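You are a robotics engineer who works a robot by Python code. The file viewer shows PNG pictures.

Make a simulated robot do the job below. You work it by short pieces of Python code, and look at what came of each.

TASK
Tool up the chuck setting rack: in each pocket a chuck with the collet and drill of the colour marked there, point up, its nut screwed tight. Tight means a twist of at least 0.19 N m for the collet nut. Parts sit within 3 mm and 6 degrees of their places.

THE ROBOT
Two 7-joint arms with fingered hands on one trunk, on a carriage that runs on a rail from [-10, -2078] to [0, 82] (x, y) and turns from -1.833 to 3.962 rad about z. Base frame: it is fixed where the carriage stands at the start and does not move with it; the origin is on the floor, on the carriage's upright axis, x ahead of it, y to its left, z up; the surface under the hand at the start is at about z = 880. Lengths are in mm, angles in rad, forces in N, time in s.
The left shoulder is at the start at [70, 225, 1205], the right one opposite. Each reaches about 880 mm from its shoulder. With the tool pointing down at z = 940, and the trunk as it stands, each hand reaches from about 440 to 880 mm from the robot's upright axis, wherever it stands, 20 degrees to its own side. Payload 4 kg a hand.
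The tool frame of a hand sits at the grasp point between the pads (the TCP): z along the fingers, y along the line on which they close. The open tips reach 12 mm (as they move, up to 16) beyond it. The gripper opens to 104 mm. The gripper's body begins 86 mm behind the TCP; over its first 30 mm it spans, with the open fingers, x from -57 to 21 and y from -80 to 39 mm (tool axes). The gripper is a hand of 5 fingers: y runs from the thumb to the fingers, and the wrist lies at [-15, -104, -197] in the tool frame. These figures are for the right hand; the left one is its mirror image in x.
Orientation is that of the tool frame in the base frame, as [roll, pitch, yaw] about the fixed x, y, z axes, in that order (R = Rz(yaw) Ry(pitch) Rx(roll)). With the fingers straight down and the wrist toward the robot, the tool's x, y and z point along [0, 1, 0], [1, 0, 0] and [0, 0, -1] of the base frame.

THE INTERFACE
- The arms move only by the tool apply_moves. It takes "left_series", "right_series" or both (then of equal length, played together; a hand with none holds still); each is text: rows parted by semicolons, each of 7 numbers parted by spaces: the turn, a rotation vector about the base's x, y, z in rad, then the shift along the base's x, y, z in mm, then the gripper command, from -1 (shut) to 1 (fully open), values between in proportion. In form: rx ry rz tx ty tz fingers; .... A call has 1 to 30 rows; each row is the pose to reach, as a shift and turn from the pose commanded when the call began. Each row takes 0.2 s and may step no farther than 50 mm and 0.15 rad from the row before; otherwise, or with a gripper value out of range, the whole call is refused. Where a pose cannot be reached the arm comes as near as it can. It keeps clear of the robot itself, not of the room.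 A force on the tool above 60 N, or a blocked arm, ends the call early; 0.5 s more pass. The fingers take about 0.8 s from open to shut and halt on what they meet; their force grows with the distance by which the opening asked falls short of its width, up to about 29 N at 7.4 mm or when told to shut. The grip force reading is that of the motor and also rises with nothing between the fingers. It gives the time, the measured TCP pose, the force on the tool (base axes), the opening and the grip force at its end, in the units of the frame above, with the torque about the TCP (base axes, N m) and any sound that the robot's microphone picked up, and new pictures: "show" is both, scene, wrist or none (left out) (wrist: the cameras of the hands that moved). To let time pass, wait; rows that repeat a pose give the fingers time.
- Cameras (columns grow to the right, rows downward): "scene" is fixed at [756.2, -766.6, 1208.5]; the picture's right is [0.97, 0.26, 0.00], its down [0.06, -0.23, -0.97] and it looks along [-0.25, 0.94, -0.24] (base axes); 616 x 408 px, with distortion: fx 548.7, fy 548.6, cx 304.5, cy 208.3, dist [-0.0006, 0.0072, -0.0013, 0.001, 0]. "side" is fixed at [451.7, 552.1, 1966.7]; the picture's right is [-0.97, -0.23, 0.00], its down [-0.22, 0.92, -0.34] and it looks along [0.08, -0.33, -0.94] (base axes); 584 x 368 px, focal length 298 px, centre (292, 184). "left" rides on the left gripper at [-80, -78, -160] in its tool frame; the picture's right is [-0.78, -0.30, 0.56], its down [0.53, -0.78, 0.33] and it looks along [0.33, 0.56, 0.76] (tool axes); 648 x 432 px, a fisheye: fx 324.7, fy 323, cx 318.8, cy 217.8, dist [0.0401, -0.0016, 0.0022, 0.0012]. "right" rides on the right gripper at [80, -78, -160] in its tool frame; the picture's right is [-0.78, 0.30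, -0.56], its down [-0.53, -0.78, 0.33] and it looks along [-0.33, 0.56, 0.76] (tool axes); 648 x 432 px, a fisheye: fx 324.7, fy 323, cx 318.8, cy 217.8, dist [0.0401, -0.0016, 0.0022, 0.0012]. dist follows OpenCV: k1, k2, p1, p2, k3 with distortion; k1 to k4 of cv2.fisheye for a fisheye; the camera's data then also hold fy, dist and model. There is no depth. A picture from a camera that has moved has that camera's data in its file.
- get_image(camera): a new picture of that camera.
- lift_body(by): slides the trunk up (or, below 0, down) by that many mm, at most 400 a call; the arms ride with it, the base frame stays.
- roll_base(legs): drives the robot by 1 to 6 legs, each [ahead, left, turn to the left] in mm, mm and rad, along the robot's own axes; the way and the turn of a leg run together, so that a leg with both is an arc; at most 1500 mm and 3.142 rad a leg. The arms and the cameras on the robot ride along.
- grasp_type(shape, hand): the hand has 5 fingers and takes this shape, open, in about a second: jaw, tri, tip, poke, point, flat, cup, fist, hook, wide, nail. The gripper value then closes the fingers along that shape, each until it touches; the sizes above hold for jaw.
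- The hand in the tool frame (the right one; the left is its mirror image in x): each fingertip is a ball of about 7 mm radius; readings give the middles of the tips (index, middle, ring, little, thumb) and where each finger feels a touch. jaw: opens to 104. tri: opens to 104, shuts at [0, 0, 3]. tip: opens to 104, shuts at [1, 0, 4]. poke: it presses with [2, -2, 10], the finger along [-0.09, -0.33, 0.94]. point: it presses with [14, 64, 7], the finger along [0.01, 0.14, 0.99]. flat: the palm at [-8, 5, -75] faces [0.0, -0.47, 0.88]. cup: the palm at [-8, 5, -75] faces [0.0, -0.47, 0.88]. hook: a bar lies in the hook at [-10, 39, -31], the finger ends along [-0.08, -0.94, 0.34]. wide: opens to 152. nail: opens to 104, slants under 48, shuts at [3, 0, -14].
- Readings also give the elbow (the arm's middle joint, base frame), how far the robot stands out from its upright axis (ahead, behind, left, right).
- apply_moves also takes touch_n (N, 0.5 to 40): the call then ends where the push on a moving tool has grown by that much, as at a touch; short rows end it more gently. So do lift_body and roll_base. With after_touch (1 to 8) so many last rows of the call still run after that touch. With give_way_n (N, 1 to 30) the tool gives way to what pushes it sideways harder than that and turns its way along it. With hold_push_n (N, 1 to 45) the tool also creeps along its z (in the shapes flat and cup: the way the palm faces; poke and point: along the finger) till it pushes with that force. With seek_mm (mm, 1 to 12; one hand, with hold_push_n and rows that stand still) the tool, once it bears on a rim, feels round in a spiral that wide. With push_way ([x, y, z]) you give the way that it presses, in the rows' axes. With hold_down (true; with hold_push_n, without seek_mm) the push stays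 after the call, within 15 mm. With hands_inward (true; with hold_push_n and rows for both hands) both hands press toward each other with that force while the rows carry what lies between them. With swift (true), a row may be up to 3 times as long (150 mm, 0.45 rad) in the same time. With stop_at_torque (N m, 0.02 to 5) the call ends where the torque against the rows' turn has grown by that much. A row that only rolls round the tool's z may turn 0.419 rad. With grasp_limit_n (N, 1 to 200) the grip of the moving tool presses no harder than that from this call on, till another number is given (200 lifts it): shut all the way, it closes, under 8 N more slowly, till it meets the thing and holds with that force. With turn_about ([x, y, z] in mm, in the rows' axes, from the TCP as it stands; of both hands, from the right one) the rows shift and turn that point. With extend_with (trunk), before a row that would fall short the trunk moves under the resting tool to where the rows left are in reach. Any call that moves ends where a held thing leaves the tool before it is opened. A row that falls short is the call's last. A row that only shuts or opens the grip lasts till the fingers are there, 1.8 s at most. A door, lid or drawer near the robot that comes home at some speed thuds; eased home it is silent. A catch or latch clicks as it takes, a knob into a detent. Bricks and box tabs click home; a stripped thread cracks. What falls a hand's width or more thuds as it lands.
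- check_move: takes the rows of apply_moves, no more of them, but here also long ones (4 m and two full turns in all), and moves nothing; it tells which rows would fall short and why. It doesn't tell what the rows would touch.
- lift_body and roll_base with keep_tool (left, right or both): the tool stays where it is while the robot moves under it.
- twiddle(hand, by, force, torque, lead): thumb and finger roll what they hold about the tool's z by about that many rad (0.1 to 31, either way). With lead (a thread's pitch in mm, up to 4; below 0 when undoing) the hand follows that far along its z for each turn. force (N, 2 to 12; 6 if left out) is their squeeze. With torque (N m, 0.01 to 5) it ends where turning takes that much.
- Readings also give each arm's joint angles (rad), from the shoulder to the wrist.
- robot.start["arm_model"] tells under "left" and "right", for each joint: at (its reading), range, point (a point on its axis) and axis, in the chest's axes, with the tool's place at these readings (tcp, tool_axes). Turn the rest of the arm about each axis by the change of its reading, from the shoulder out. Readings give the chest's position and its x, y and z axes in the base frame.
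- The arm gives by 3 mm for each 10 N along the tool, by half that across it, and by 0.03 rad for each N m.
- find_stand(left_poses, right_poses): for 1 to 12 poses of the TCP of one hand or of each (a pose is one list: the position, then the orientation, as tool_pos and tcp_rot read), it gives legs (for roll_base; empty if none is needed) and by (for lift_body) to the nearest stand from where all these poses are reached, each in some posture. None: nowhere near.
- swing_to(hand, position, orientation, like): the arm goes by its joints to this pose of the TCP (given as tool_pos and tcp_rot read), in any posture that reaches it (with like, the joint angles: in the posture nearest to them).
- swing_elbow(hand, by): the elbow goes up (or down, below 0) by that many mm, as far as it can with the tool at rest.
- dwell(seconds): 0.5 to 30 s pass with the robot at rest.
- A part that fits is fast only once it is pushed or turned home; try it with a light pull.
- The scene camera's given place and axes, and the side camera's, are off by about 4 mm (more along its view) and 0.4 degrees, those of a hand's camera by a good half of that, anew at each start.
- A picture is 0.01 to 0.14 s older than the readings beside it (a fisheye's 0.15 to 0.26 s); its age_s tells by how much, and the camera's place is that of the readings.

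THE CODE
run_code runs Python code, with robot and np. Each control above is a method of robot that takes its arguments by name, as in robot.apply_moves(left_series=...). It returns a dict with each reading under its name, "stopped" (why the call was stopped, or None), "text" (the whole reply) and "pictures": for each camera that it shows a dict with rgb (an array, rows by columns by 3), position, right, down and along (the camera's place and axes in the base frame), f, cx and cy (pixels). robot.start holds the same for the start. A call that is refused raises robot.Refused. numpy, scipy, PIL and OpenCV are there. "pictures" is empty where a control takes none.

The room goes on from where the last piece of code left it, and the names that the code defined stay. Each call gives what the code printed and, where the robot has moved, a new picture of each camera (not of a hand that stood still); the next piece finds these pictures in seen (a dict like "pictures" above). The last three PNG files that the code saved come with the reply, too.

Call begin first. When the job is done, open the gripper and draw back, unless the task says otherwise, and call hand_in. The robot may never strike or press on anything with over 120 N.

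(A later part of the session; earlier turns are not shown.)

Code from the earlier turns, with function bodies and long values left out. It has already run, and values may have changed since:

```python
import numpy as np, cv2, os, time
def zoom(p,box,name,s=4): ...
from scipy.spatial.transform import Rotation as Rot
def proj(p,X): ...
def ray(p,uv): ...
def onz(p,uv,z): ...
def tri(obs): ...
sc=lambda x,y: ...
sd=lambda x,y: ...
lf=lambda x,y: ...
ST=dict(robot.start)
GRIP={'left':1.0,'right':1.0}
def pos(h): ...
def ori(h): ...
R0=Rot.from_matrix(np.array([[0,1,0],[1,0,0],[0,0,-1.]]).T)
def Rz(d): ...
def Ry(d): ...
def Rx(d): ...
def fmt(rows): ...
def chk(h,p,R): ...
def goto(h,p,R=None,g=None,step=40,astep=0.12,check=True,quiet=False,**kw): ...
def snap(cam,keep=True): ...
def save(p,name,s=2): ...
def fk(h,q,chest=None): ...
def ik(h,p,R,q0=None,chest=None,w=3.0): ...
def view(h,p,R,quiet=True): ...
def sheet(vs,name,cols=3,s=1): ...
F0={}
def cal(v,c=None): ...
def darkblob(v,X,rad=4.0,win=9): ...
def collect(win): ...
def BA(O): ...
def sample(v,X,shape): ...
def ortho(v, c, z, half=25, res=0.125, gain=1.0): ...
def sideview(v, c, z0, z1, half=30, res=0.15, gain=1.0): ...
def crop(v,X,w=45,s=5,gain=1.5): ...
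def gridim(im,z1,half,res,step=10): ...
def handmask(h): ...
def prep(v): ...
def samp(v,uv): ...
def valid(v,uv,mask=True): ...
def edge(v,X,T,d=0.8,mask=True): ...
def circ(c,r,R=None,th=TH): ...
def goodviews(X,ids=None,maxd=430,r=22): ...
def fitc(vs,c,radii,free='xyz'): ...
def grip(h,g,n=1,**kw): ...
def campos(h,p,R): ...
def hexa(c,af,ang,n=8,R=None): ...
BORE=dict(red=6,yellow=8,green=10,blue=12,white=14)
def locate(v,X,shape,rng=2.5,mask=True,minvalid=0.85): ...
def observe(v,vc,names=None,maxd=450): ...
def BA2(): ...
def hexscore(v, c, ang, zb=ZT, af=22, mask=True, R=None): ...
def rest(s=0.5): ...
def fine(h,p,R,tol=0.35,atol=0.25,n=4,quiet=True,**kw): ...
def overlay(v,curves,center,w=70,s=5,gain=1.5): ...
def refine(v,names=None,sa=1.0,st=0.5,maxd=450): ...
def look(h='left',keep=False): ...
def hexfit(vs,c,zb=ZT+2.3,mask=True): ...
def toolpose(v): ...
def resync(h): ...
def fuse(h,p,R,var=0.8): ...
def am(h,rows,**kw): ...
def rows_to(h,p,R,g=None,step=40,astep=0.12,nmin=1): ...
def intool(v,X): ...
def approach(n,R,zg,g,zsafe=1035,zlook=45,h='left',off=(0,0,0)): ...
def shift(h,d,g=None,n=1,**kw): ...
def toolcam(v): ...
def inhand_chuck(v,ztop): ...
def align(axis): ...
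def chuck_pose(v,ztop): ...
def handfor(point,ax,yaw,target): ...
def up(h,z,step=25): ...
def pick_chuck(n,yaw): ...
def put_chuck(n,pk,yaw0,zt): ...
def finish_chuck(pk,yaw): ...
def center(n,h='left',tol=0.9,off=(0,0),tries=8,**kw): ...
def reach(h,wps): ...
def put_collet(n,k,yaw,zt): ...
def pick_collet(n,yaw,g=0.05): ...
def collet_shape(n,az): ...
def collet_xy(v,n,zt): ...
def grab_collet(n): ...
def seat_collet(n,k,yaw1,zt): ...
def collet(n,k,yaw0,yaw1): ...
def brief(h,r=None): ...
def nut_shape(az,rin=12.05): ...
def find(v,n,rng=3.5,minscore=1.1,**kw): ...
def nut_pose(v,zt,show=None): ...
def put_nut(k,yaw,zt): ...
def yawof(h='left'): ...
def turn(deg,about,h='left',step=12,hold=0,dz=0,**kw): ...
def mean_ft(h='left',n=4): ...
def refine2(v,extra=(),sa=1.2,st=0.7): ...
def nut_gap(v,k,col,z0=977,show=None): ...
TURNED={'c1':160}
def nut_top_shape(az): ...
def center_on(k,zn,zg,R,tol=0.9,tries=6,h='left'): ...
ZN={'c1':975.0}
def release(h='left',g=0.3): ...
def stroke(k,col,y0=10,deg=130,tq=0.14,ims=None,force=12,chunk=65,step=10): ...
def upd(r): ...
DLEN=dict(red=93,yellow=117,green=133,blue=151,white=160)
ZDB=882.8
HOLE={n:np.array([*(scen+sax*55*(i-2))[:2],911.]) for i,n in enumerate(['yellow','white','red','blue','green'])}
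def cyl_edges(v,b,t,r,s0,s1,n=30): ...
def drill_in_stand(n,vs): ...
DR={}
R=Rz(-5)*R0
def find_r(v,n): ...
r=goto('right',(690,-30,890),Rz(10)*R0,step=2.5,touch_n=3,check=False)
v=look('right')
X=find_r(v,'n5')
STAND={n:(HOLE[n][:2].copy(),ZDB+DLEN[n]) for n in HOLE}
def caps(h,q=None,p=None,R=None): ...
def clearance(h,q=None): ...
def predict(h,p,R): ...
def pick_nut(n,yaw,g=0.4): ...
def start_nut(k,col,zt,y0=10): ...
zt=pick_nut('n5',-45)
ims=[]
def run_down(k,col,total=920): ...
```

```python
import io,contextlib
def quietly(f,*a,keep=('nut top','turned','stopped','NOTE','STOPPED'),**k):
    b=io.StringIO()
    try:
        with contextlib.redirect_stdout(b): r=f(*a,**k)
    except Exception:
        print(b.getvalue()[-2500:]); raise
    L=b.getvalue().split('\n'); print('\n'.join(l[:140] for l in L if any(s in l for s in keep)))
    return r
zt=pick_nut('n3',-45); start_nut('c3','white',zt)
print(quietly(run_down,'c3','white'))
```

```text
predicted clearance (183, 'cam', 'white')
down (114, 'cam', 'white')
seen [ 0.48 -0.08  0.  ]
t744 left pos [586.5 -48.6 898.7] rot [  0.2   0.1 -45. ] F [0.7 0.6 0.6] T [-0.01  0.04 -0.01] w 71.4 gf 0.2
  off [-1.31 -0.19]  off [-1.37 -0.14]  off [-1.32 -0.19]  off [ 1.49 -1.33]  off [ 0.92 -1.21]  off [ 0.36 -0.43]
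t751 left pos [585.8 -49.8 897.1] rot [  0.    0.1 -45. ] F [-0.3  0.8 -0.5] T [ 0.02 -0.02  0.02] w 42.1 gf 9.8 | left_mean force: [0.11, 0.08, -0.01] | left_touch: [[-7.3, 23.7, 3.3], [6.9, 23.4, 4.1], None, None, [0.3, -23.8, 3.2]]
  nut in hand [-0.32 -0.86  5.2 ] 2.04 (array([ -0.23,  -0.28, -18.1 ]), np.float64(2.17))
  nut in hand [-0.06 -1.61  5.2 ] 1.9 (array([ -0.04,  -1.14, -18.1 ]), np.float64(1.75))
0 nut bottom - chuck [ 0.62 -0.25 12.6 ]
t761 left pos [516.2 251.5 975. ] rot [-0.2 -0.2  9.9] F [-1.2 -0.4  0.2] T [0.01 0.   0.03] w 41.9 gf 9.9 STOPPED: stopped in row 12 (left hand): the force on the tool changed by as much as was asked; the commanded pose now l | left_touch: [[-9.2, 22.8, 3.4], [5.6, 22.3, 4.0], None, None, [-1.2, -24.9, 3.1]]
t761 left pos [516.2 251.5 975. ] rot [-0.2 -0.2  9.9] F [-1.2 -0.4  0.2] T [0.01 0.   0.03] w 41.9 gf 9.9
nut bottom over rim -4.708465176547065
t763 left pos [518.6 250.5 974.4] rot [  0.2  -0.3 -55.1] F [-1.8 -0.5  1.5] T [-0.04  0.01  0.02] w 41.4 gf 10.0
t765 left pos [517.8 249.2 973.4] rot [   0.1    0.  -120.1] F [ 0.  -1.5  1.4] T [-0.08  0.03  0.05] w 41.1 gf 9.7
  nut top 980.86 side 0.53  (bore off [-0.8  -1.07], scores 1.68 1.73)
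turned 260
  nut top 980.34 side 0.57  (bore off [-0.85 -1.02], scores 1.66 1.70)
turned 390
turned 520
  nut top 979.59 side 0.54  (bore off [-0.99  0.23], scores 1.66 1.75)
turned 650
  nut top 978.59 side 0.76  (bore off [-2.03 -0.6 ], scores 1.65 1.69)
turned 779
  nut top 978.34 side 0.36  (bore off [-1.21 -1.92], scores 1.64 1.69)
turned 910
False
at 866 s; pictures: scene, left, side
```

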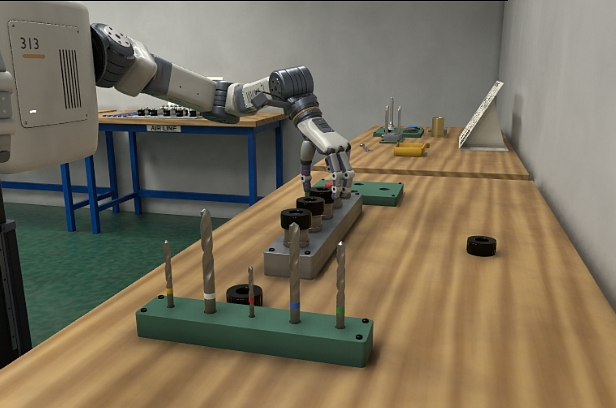

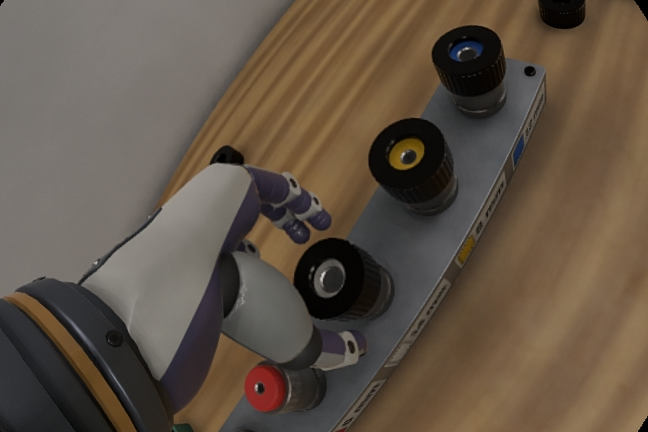

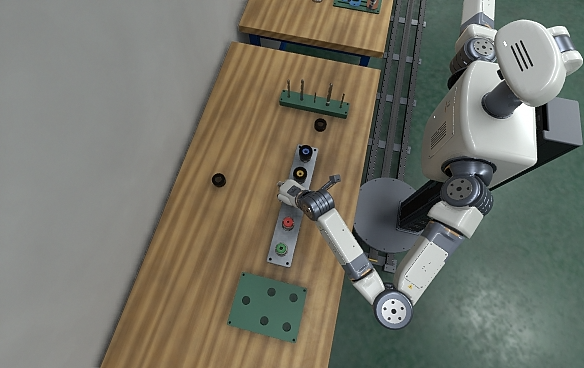

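```python
zt=pick_nut('n4',-40); start_nut('c4','red',zt)
print(quietly(run_down,'c4','red'))
```

```text
predicted clearance (152, 'wrist', 'white')
down (92, 'cam', 'yellow')
seen [ 2.23 -0.06  0.  ]
t875 left pos [ 489.1 -100.2  896.4] rot [  0.3   0.1 -40.2] F [ 0.5 -0.9  0.5] T [0.01 0.02 0.02] w 73.2 gf 0.0
  off [0.58 0.44]
t878 left pos [ 489.  -100.3  896.5] rot [  0.2   0.  -40.2] F [ 0.5  0.4 -0.2] T [ 0.04  0.01 -0.01] w 41.2 gf 10.4 | left_mean force: [0.01, 0.22, 0.09] | left_touch: [[-6.7, 21.9, 3.6], [7.1, 22.0, 3.5], None, None, [-0.8, -26.0, 2.8]]
  nut in hand [-1.44 -0.73  5.84] 2.05 (array([ -0.92,  -0.09, -17.46]), np.float64(1.65))
  nut in hand [ 0.4  -2.91  5.84] 1.84 (array([  0.54,  -2.75, -17.46]), np.float64(1.72))
1 nut bottom - chuck [ 0.7  -0.82 13.06]
t889 left pos [518.6 341.6 973.6] rot [-0.3 -0.3  9.9] F [ 0.1 -0.2 -0.3] T [-0.01  0.04 -0.04] w 42.3 gf 9.8 STOPPED: stopped in row 12 (left hand): the force on the tool changed by as much as was asked; the commanded pose now l | left_touch: [[-7.2, 21.9, 3.5], [8.9, 20.7, 2.9], None, None, [-0.9, -26.3, 3.4]]
t889 left pos [518.6 341.6 973.6] rot [-0.3 -0.3  9.9] F [ 0.1 -0.2 -0.3] T [-0.01  0.04 -0.04] w 42.3 gf 9.8
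nut bottom over rim -5.6333504335851785
t891 left pos [520.6 339.6 973.4] rot [  0.2  -0.4 -55.1] F [-3.9 -0.5  2.7] T [-0.05  0.    0.06] w 41.6 gf 10.3
t893 left pos [522.8 337.5 971.8] rot [   0.6   -0.5 -120. ] F [-3.5 -2.6  3. ] T [-0.07  0.04  0.08] w 40.1 gf 10.3
  nut top 978.01 side 0.48  (bore off [-1.97  0.31], scores 1.75 1.70)
turned 260
  nut top 977.44 side 0.84  (bore off [-0.54  1.14], scores 1.66 1.64)
turned 390
  nut top 976.95 side 0.65  (bore off [-1.05  1.7 ], scores 1.66 1.67)
turned 520
  nut top 976.37 side 0.66  (bore off [-0.33  0.78], scores 1.69 1.72)
turned 650
  nut top 975.93 side 0.40  (bore off [-0.05 -0.17], scores 1.68 1.68)
turned 780
  nut top 975.28 side 0.56  (bore off [-0.36  0.28], scores 1.72 1.69)
turned 910
  nut top 975.17 side 0.80  (bore off [ 0.32 -0.01], scores 1.81 1.77)
False
at 989 s; pictures: scene, left, side
```

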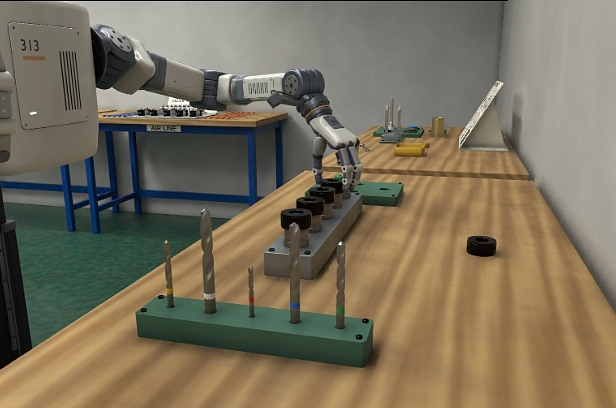

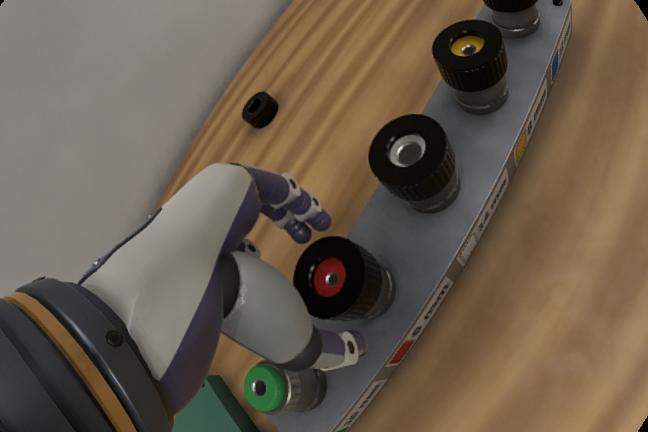

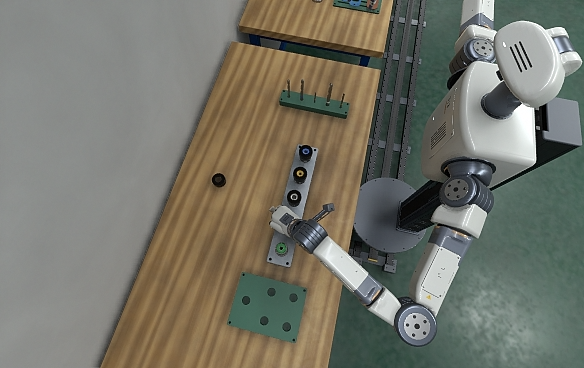

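```python
up('left',1030)
for yaw in(0,10,20): print(yaw,reach('left',[((*F0['n1'][:2],z),Rz(yaw)*R0) for z in(1030,958,898,1030)]))
print(reach('left',[((*F0['c5'][:2],1020),Rz(10)*R0)]+[((*F0['c5'][:2],972),Rz(y)*R0) for y in(10,-30,-70,-100,-120)]))
print(ST['chest position'],ST['left_elbow'])
```

```text
0 every row is in reach
10 every row is in reach
20 every row is in reach
every row is in reach
[0.7, -0.7, 1227.0] [155.0, 549.0, 1161.7]
at 990 s; pictures: scene, left, side
```

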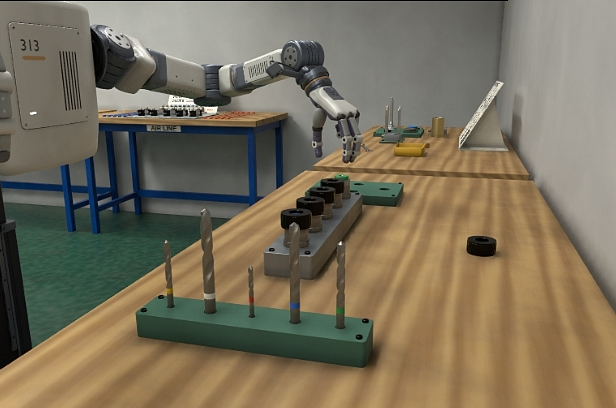

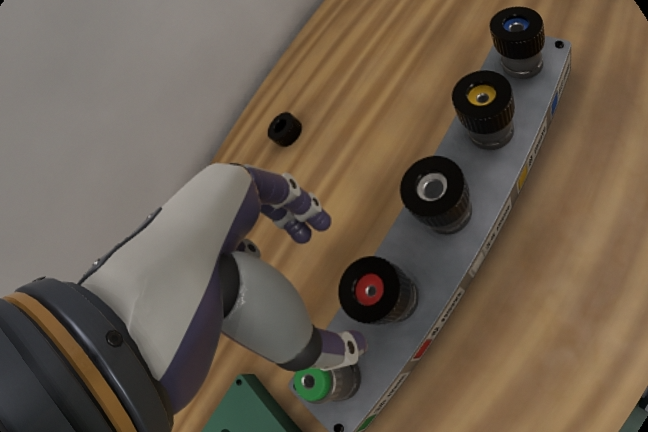

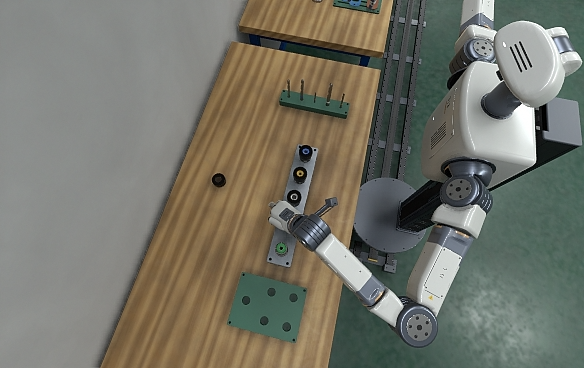

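```python
zt=pick_nut('n1',5); start_nut('c5','green',zt)
print(quietly(run_down,'c5','green'))
```

```text
predicted clearance (359, 'cam', 'green')
down (315, 'cam', 'green')
seen [-0.06 -0.44  0.  ]
t999 left pos [818.3 229.  897.5] rot [-0.2 -0.1  5. ] F [ 0.4  0.5 -0.2] T [-0.01  0.02  0.01] w 72.9 gf 0.1
  off [0.06 0.94]  off [0.32 0.91]
t1002 left pos [819.1 227.9 898.2] rot [-0.2 -0.1  5. ] F [ 0.4 -0.3 -0.1] T [ 0.03  0.02 -0.01] w 42.7 gf 9.9 | left_mean force: [-0.23, 0.23, -0.15] | left_touch: [[-7.6, 22.0, 4.2], [6.9, 22.2, 4.6], None, None, [0.1, -25.9, 3.4]]
  nut in hand [0.49 0.18 5.08] 1.87 (array([  0.11,   0.32, -18.22]), np.float64(1.64))
  nut in hand [-0.32  0.05  5.08] 1.65 (array([ -0.54,   0.23, -18.22]), np.float64(1.68))
1 nut bottom - chuck [-1.43 -0.39 11.45]
t1013 left pos [518.9 430.9 974.5] rot [-0.1  0.1 10.3] F [0.1 0.5 0. ] T [0.   0.02 0.  ] w 42.0 gf 10.1 STOPPED: stopped in row 13 (left hand): the force on the tool changed by as much as was asked; the commanded pose now l | left_touch: [[-6.7, 21.7, 4.5], [7.2, 21.7, 4.1], None, None, [0.6, -27.0, 3.6]]
t1013 left pos [518.9 430.9 974.5] rot [-0.1  0.1 10.3] F [0.1 0.5 0. ] T [0.   0.02 0.  ] w 42.0 gf 10.1
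nut bottom over rim -5.2690789978476005
t1015 left pos [518.4 430.1 974.2] rot [  0.3  -0.5 -55.3] F [ 1.1 -2.2  3.2] T [ 0.02 -0.03  0.05] w 41.1 gf 9.8
t1017 left pos [516.8 427.9 974.4] rot [   0.7   -0.4 -120. ] F [-1.8 -3.1  3. ] T [-0.03 -0.01  0.08] w 41.4 gf 9.8
  nut top 978.04 side 0.41  (bore off [-0.77  0.31], scores 1.64 1.63)
turned 260
  nut top 977.58 side 0.24  (bore off [-0.53  0.66], scores 1.52 1.65)
turned 390
  nut top 977.08 side 0.46  (bore off [-1.05  1.77], scores 1.51 1.66)
turned 520
  nut top 976.22 side 0.34  (bore off [0.93 2.16], scores 1.56 1.57)
turned 650
  nut top 976.00 side 0.35  (bore off [0.01 0.16], scores 1.63 1.63)
turned 780
  nut top 975.25 side 0.39  (bore off [0.01 0.12], scores 1.58 1.66)
turned 910
  nut top 974.95 side 0.50  (bore off [ 0.23 -0.55], scores 1.68 1.78)
False
at 1118 s; pictures: scene, left, side
```

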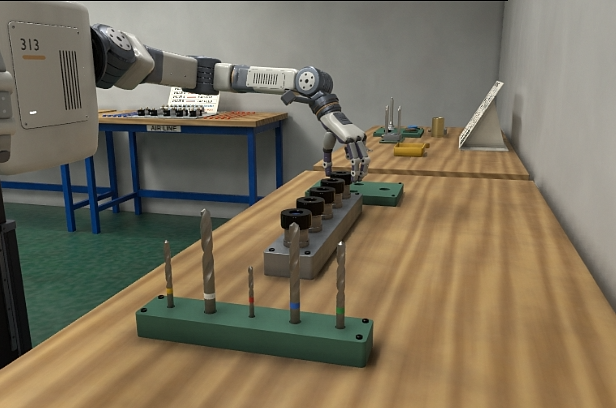

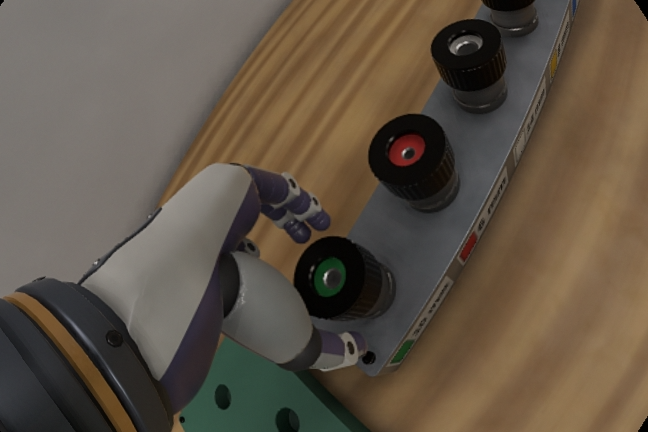

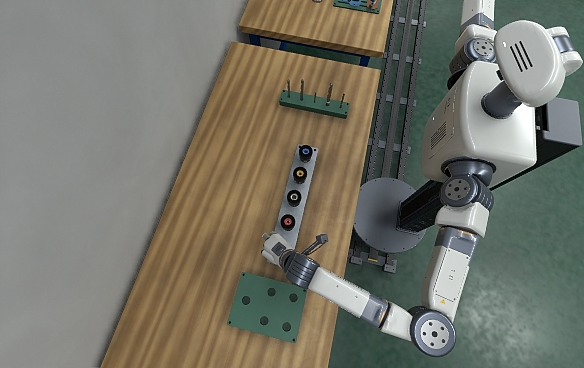

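```python
up('left',1060)
def Rt(yaw,tilt): return Rz(yaw)*Rx(-tilt)*R0
print(reach('left',[((516,70,1060),Rt(-74,0)),((516,70,1060),Rt(-74,35))]))
goto('left',(516,70,1060),Rt(-74,0)); ims=[]
def side_overlay(c,nutz=6):
    s=cal(snap('scene',False)); res=0.25; half=110; z1=c[2]+190
    im=sideview(s,c,c[2]-60,z1,half=half,res=res,gain=1.3); P_=lambda a,z:(int((a+half)/res),int((z1-z)/res))
    cv2.rectangle(im,P_(-7,c[2]+130),P_(7,c[2]+nutz),(255,255,0),1); cv2.rectangle(im,P_(-25,c[2]+nutz),P_(25,c[2]+nutz-24),(0,255,0),1)
    cv2.rectangle(im,P_(65,c[2]+nutz),P_(110,c[2]+nutz-24),(0,255,255),1); cv2.line(im,P_(-110,c[2]+nutz-55),P_(110,c[2]+nutz-55),(255,0,0),1)
    return im
goto('left',(516,70,1060),Rt(-74,33),g=-0.17); rest(); ims.append(side_overlay(pos('left'))); print(ST['left_fingertips'],ST['left_joint angles'])
upd(robot.grasp_type(shape='jaw',hand='left')); grip('left',-0.17); rest(); ims.append(side_overlay(pos('left'))); print(ST['left_fingertips'])
sheet(ims,'a.png',2)
```

```text
every row is in reach
t1122 left pos [ 516.    68.8 1060.2] rot [  0.    0.3 -74. ] F [ 0.1 -0.7  0.4] T [-0.01  0.02  0.  ] w 69.3 gf 0.0
t1123 left pos [ 516.4   71.1 1058.6] rot [-33.2  -0.2 -73.8] F [-0.1  0.3 -0.9] T [ 0.02 -0.03  0.01] w 44.0 gf 0.1
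[[-8.7, 28.3, 4.2], [9.0, 29.2, 4.0], [24.8, -6.7, -56.2], [36.2, -8.7, -61.6], [0.2, -29.0, 2.9]] [1.121, 0.492, -0.843, 1.389, 1.845, -1.609, -0.267]
[[-5.6, 27.8, 3.7], [11.2, 27.6, 4.0], [27.7, 29.7, 1.9], [41.9, 30.8, -12.7], [-0.1, -28.4, 3.0]]
at 1127 s; pictures: scene, left, side, a.png
```

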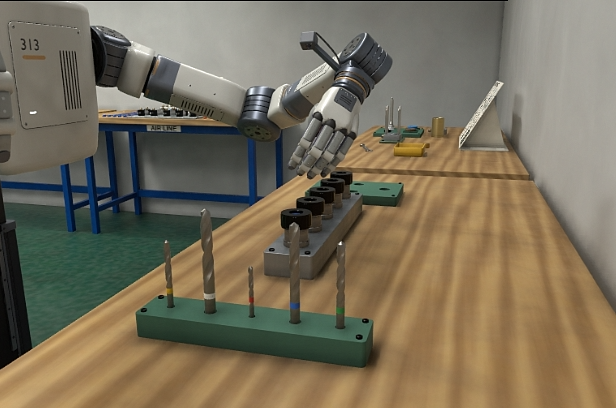

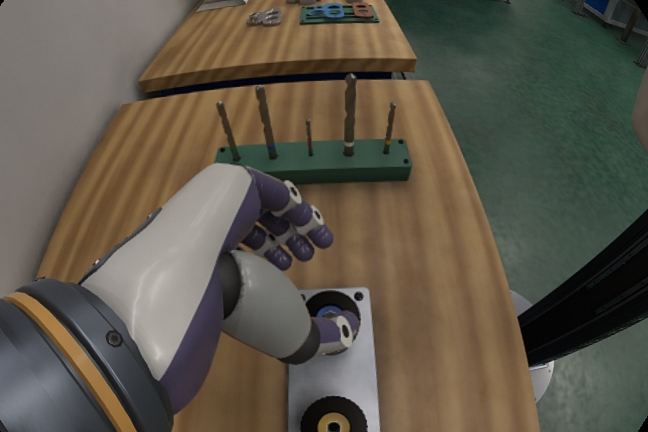

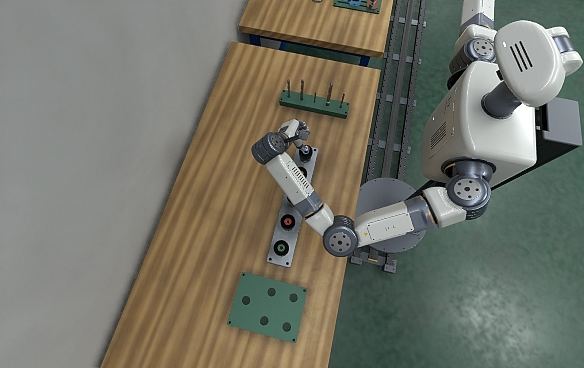

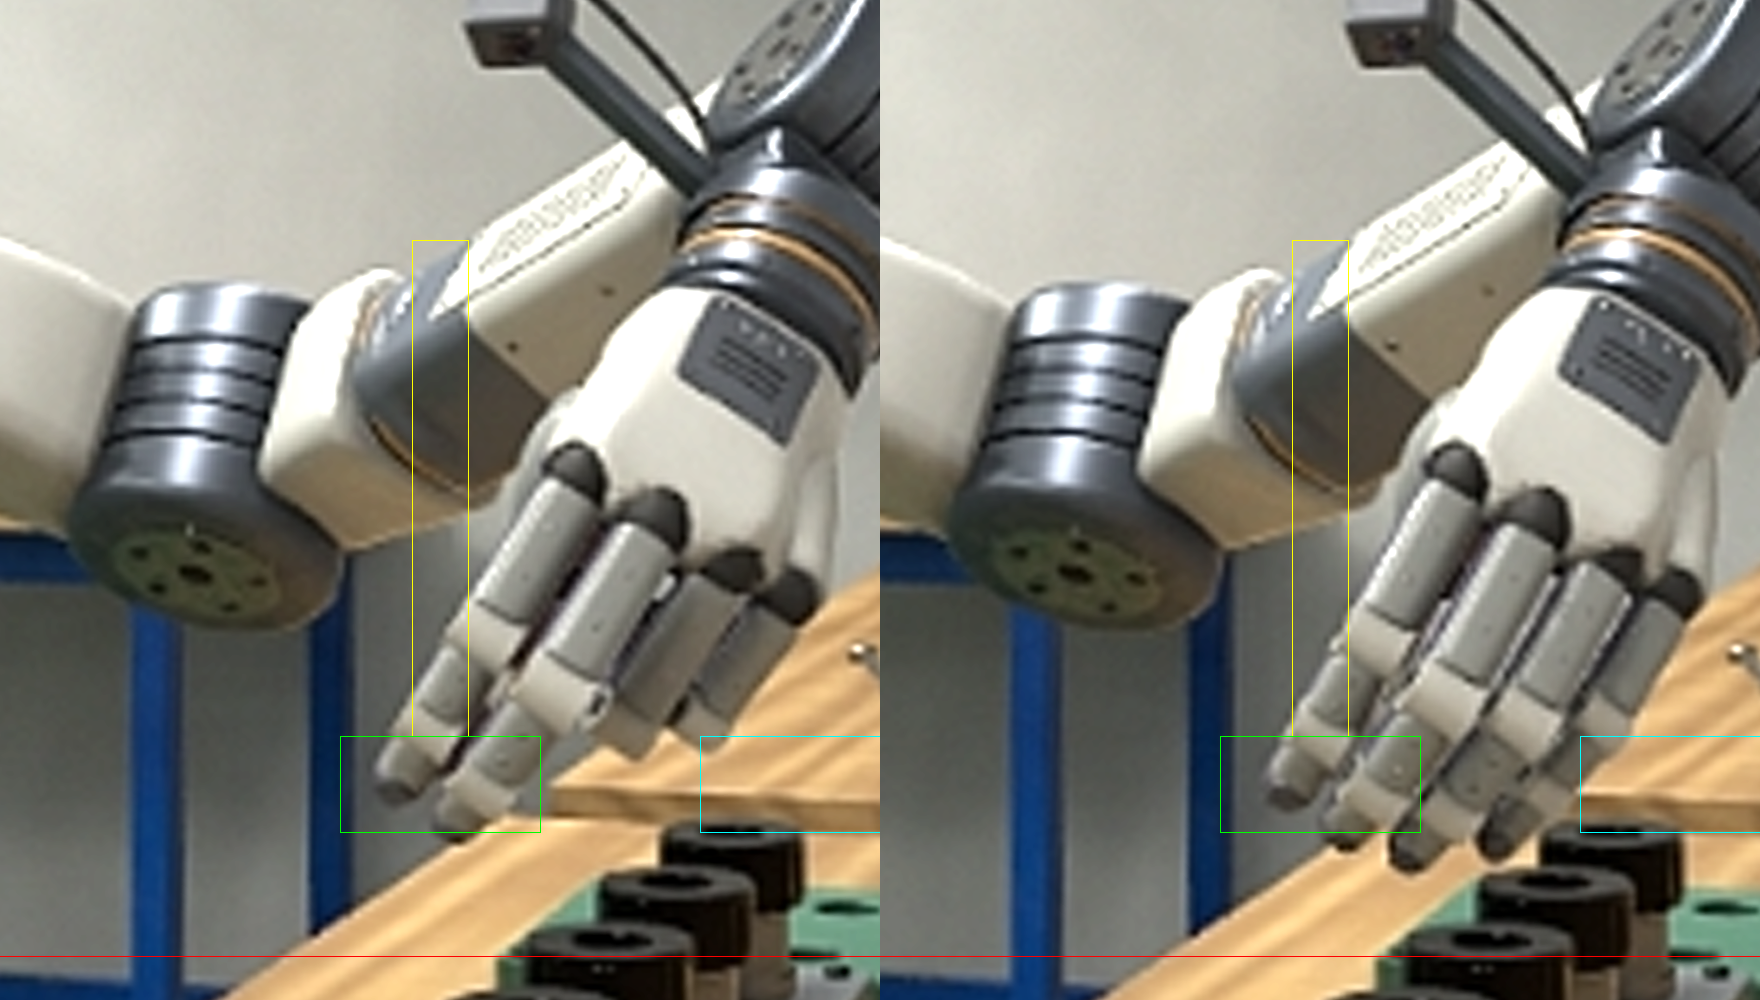

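```python
upd(robot.grasp_type(shape='tri',hand='left')); GRIP['left']=1.0; grip('left',0.25)
TILT=32
def tilt_tcp(k,yaw,z): return np.array([*F0[k][:2],z])+Rz(yaw).apply([0,2.0,0])
def nut_seen(v,k,zn=974.6):
    d=v['position']-F0[k]; az=np.arctan2(d[1],d[0])
    sh=[circ((0,0,-0.3),24.8,th=az+np.radians(np.linspace(85,275,40))),circ((0,0,-23.3),24.8,th=az+np.radians(np.linspace(-80,80,30)))]
    return locate(v,np.array([*F0[k][:2],zn]),sh,rng=4,mask=False),sh
def tilt_to(k,yaw,z=966,ims=None):
    R=Rt(yaw,TILT); p=tilt_tcp(k,yaw,z)
    for i in range(3):
        if np.linalg.norm(p-pos('left'))<2.0: break
        resync('left'); goto('left',p,R,quiet=True,check=False)
    for i in range(5):
        v=look(); b,sh=nut_seen(v,k)
        if b is None or b[1]<0.9: print('nut not seen',b); break
        e=b[0]+Rz(yaw).apply([0,2.0,0])-v['raw']['tp']; e[2]=np.clip(z-pos('left')[2],-1,1)*0; print('  off',e[:2],round(b[1],2),end='')
        if np.linalg.norm(e)<1.0+0.15*i or i==4: break
        shift('left',e*(0.4 if np.linalg.norm(e)<2.5 else 0.7))
    print()
    if ims is not None and b is not None: ims.append(overlay(v,[s[0]+b[0] for s in sh],b[0],110,3,1.5))
k='c2'; y0=-35
print(reach('left',[(tilt_tcp(k,y0,1060),Rt(y0,TILT))]+[(tilt_tcp(k,y,966),Rt(y,TILT)) for y in(-35,-70,-105)]))
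goto('left',tilt_tcp(k,y0,1060),Rt(y0,TILT)); goto('left',tilt_tcp(k,y0,1000),Rt(y0,TILT))
r=goto('left',tilt_tcp(k,y0,966),Rt(y0,TILT),step=5,touch_n=4); assert not r['stopped']
ims=[]; tilt_to(k,y0,ims=ims)
grip('left',-1,grasp_limit_n=6); r=grip('left',-1,grasp_limit_n=15); brief('left',r)
sheet(ims+[crop(look(),F0[k],110,3)],'a.png',2)
```

```text
every row is in reach
t1131 left pos [ 517.5  160.5 1062.8] rot [-32.2  -0.2 -35.1] F [ 0.7  0.6 -0.4] T [-0.01  0.02  0.02] w 63.4 gf 0.1
t1132 left pos [ 517.5  161.6 1000.4] rot [-32.3  -0.1 -34.6] F [0.4 0.  0. ] T [0.02 0.   0.05] w 63.8 gf 0.1
t1134 left pos [518.7 161.4 965.3] rot [-32.1  -0.1 -34.8] F [ 0.9 -1.   0. ] T [-0.02 -0.02 -0.01] w 63.8 gf 0.0
  off [-0.87 -0.2 ] 1.65
t1137 left pos [518.9 161.5 965.3] rot [-32.1  -0.1 -34.7] F [ 0.6 -0.4 -0.2] T [0.02 0.04 0.02] w 40.8 gf 14.7 | left_mean force: [0.53, -0.03, 0.28] | left_touch: [[-8.4, 22.8, 4.4], [7.8, 22.4, 5.2], None, None, [0.0, -25.1, 3.3]]
at 1137 s; pictures: scene, left, side, a.png
```

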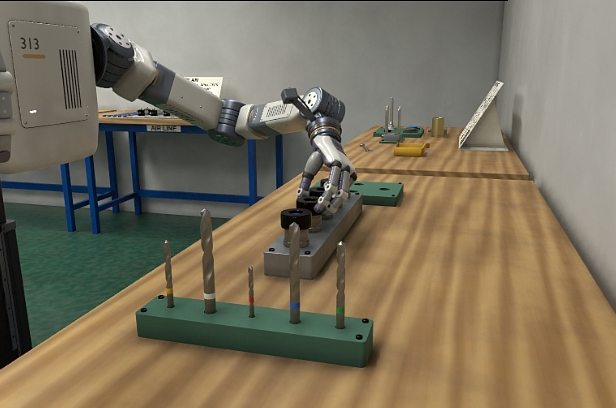

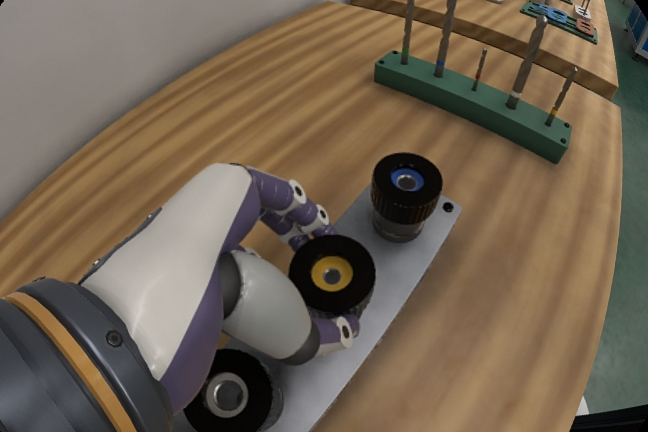

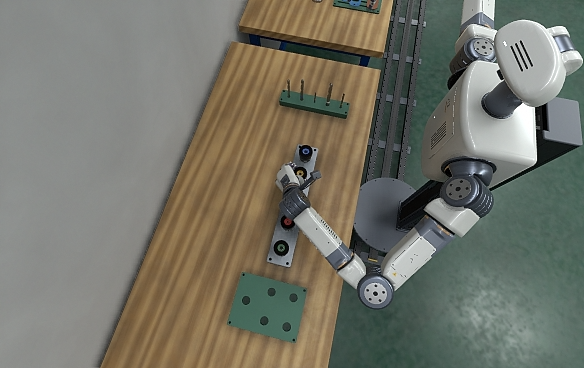

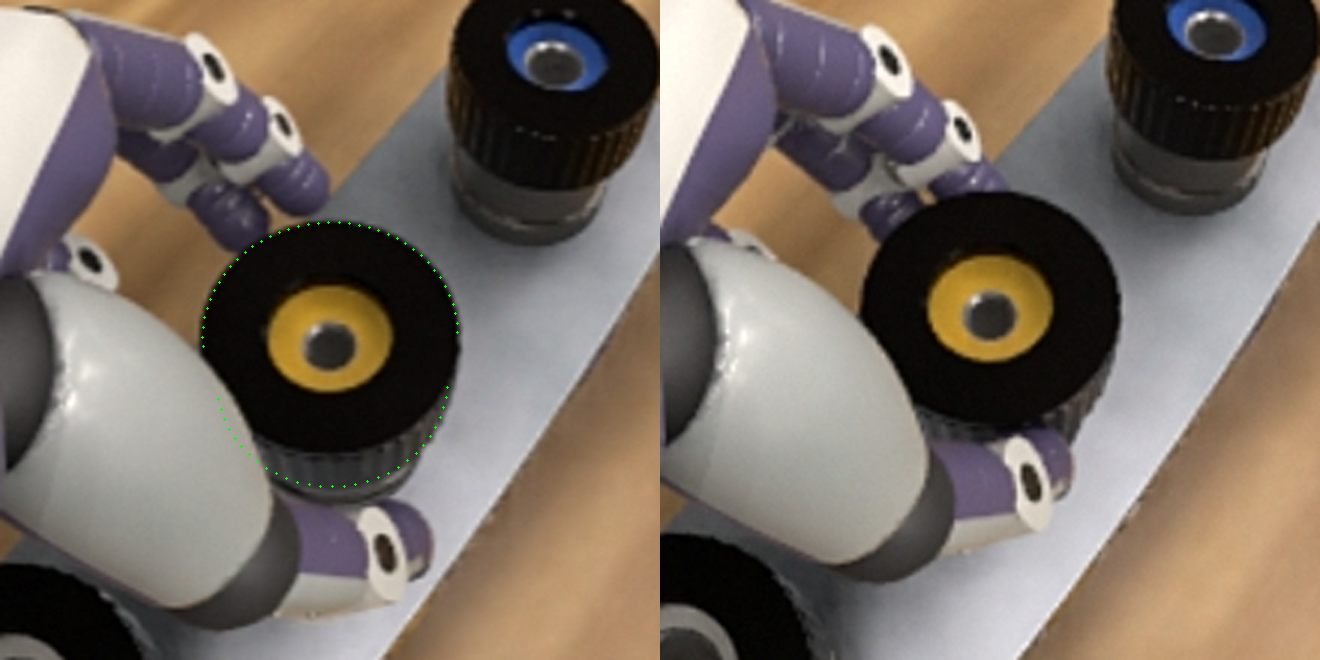

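```python
def axis_off(): return Rz(yawof()).apply([0,-2.0,0])
for i in range(2):
    r=turn(-35,axis_off(),step=5,stop_at_torque=0.12); brief('left',r); print(ST['left_elbow'])
    if r['stopped']: break
TURNED['c2']+=-35-yawof(); print(TURNED)
s=cal(snap('scene',False)); zoom(s,(180,60,420,280),'a.png',4)
release(g=0.25); shift('left',(0,0,90),n=6); brief('left')
```

```text
t1139 left pos [519.5 160.2 964.9] rot [-32.   -0.3 -70.1] F [ 1.4 -2.1 -0.1] T [ 0.01 -0.02  0.02] w 40.3 gf 15.2 | left_touch: [[-8.7, 22.2, 3.4], [8.4, 21.6, 5.2], None, None, [-0.4, -24.7, 3.3]]
[304.8, 423.2, 1079.0]
t1141 left pos [518.3 156.6 965.2] rot [ -31.9   -0.2 -105.1] F [ 0.5 -3.5  0.5] T [ 0.01 -0.05  0.07] w 40.3 gf 15.7 | left_touch: [[-8.5, 23.0, 4.0], [7.7, 22.9, 4.7], None, None, [0.5, -24.7, 2.5]]
[367.8, 356.4, 1116.6]
{'c1': np.float64(1078.0747137596613), 'c2': np.float64(978.4982463230131), 'c3': np.float64(909.5708515334217), 'c4': np.float64(909.6299213541387), 'c5': np.float64(910.0225352645452)}
t1144 left pos [ 519.4  159.7 1057.4] rot [ -31.9   -0.2 -105. ] F [-0.5  0.9  0.4] T [0.01 0.02 0.02] w 67.2 gf 0.0
at 1144 s; pictures: scene, left, side, a.png
```

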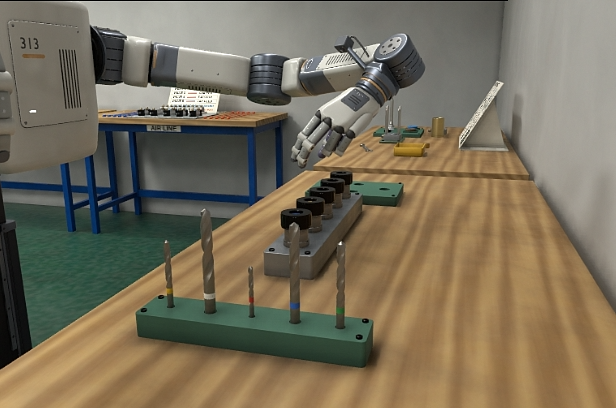

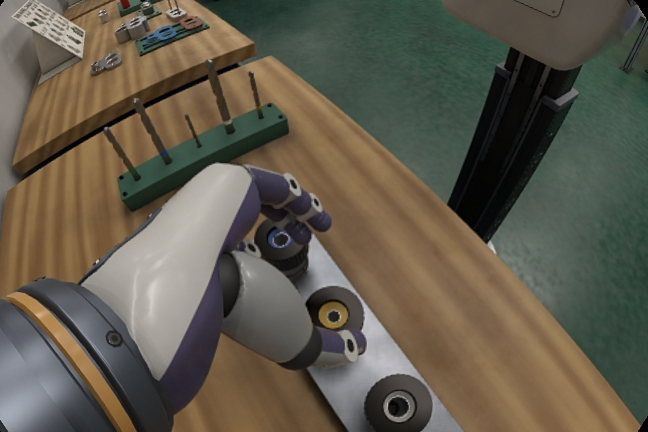

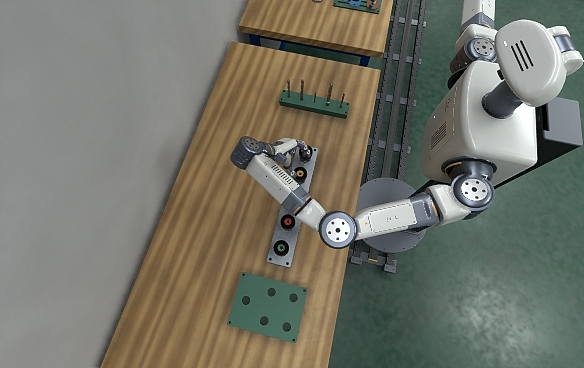

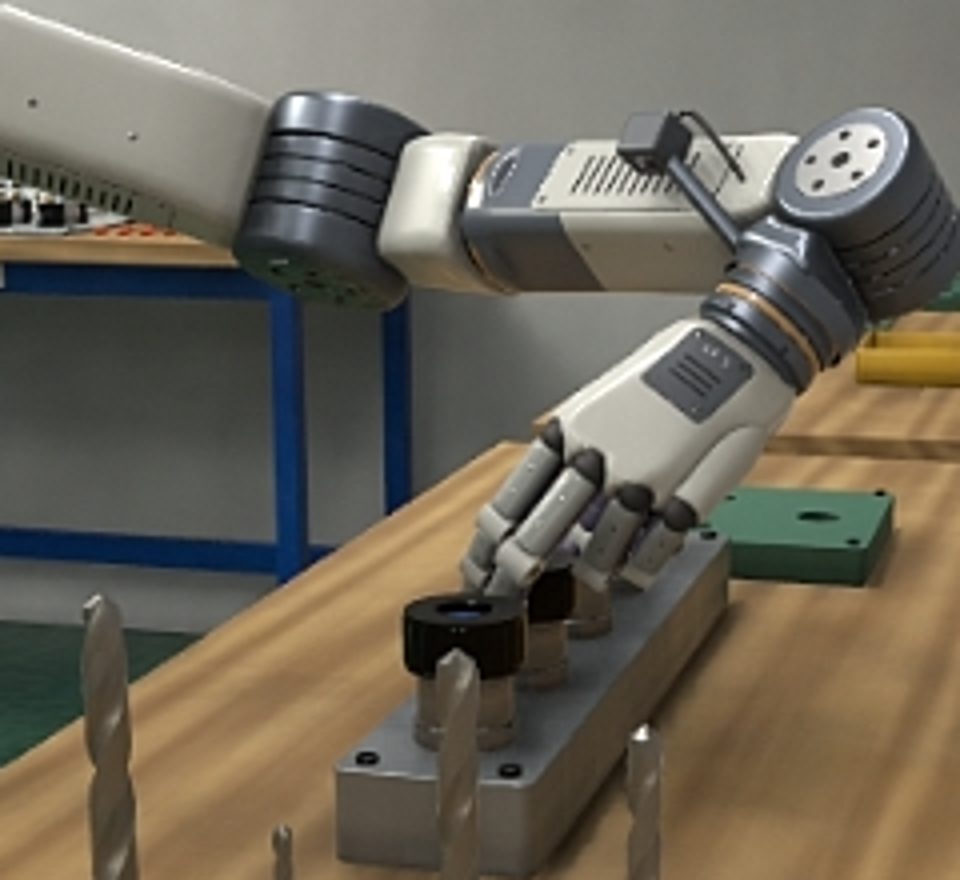

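```python
def safe_goto(p,R,minc=15,**kw):
    c=predict('left',p,R); 
    if c[0]<minc: raise RuntimeError('clearance %s'%(c,))
    r=goto('left',p,R,**kw); c2=clearance('left'); print('   clearance predicted',c,'now',c2[0]); return r
n='blue'; R=Rz(-88)*R0
safe_goto((560,20,1100),R,g=-0.25)
safe_goto((*HOLE[n][:2],1090),R)
r=safe_goto((*HOLE[n][:2],1050),R,step=10,touch_n=3)
v=refine(look()); print(v['n'],v['d']); tp,tR=toolpose(v); print(tp); fuse('left',tp,tR,0.4)
r=safe_goto((*HOLE[n][:2],1005),R,step=5,touch_n=3)
v=refine(look()); tp,tR=toolpose(v); print(v['n'],tp-HOLE[n])
sheet([overlay(v,[cyl_edges(v,*DR[n],BORE[n]/2,31,DLEN[n]-3,14)[0]],(*HOLE[n][:2],980),110,4,1.4)],'a.png',1)
```

```text
t1146 left pos [ 558.4   19.6 1099.9] rot [  0.2   0.1 -88.1] F [ 0.2 -0.1 -0.5] T [-0.03  0.01 -0.01] w 37.7 gf 0.0
   clearance predicted (305, 'wrist', 'blue') now (304, 'wrist', 'blue')
t1148 left pos [ 590.5 -192.4 1088.4] rot [  0.1  -0.  -87.7] F [ 0.  -0.5 -0.2] T [0.02 0.01 0.03] w 37.7 gf 0.0
   clearance predicted (166, 'wrist', 'blue') now (165, 'wrist', 'blue')
t1151 left pos [ 589.5 -189.1 1048.5] rot [  0.1  -0.  -87.7] F [0.5 0.1 0.1] T [-0.01 -0.01 -0.01] w 37.7 gf 0.1
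   clearance predicted (129, 'wrist', 'blue') now (130, 'wrist', 'blue')
1 [-0.27 -0.64  0.3   0.35 -0.39 -0.39]
[ 588.66 -189.31 1048.57]
t1154 left pos [ 590.3 -189.1 1005.1] rot [  0.    0.2 -88.2] F [ 0.6 -0.4 -0.2] T [0.   0.04 0.02] w 37.7 gf 0.1
   clearance predicted (89, 'wrist', 'blue') now (90, 'wrist', 'blue')
1 [ 0.97  0.19 93.94]
at 1154 s; pictures: scene, left, side, a.png
```

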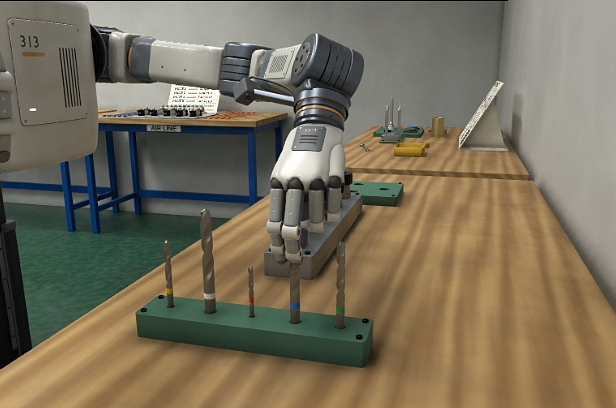

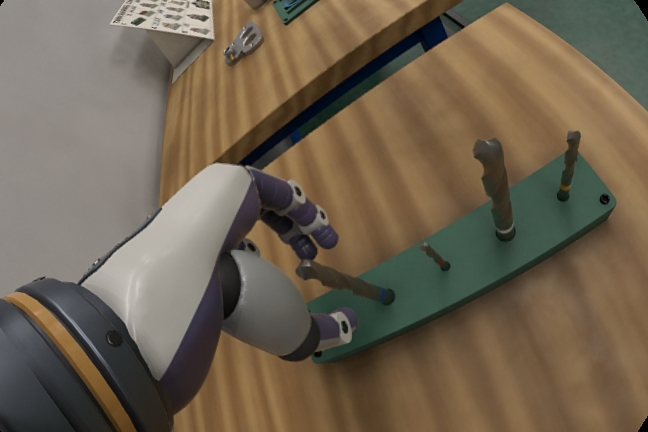

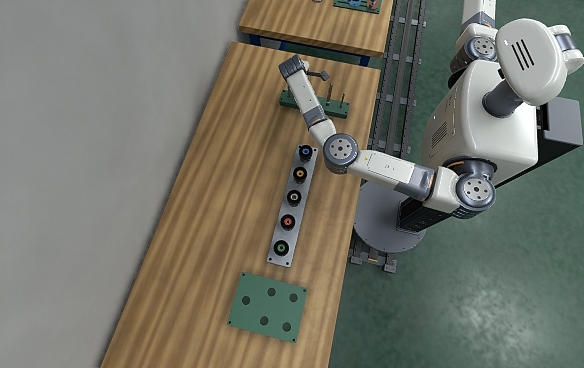

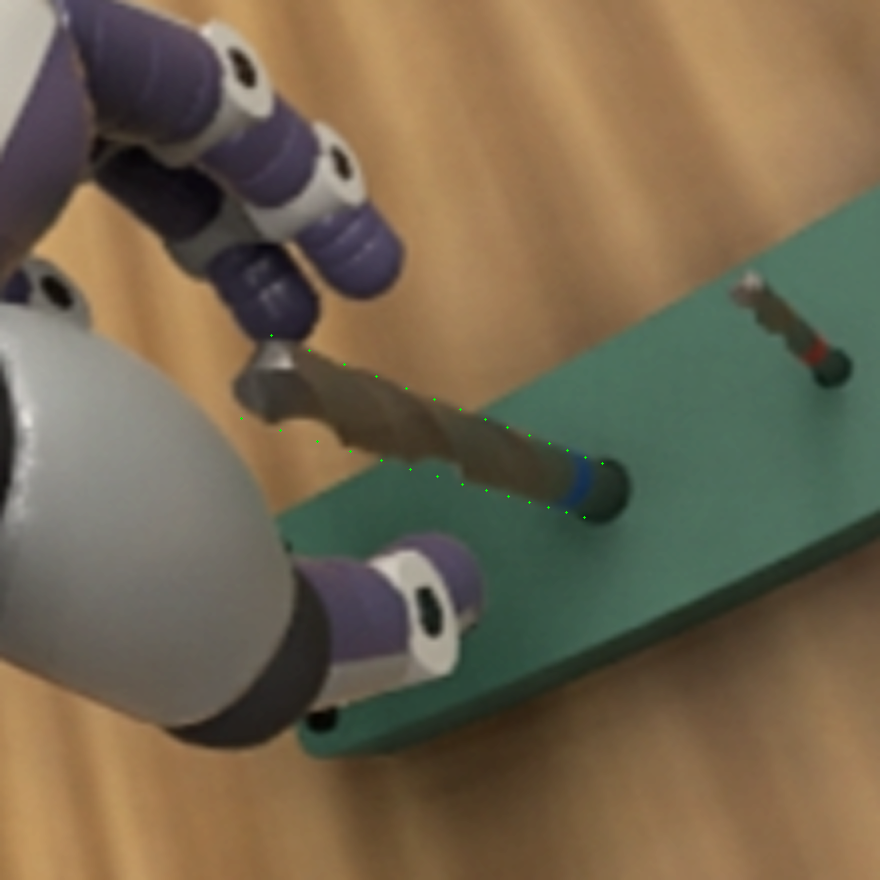

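```python
v0=look(); zb0=ZDB-pos('left')[2]
grip('left',-1,grasp_limit_n=4); r=grip('left',-1,grasp_limit_n=8); brief('left',r); print(ST['left_fingertips'])
v1=look()
r=shift('left',(0,0,15),n=5); brief('left',r)
r=shift('left',(0,0,30),n=8); brief('left',r)
v2=look(); print(zb0)
sheet([crop(toolcam(u),(0,0,-40),90,3.5,1.4) for u in(v0,v1,v2)],'a.png',3)
```

```text
t1158 left pos [ 590.  -189.4 1005.4] rot [  0.    0.1 -88.2] F [0.1 0.4 1.3] T [-0.03  0.    0.01] w 1.3 gf 8.7 | left_mean force: [0.05, 0.06, 0.43] | left_touch: [[-5.5, 5.5, 4.8], [3.8, 2.4, 2.8], None, None, [-2.9, -3.9, 3.5]]
[[-8.7, 9.8, 5.6], [9.1, 3.8, 3.7], [24.6, -4.3, -64.5], [36.6, -6.3, -69.0], [-0.1, -9.9, 3.1]]
t1160 left pos [ 591.5 -191.9 1020.5] rot [  0.    0.2 -88.2] F [ 0.  -0.8 -0.9] T [ 0.   -0.03 -0.04] w 0.9 gf 8.2 | left_touch: [[-6.5, 5.3, 4.3], [3.7, 1.6, 2.5], None, None, [-1.2, -4.6, 2.8]]
t1162 left pos [ 590.  -191.2 1049.2] rot [  0.    0.1 -88.2] F [-0.2  0.4  0. ] T [ 0.   -0.01  0.  ] w 0.9 gf 7.6 | left_touch: [[-5.9, 5.6, 4.3], [3.9, 2.5, 4.1], None, None, [-0.7, -4.4, 2.4]]
-122.40000000000009
at 1162 s; pictures: scene, left, side, a.png
```

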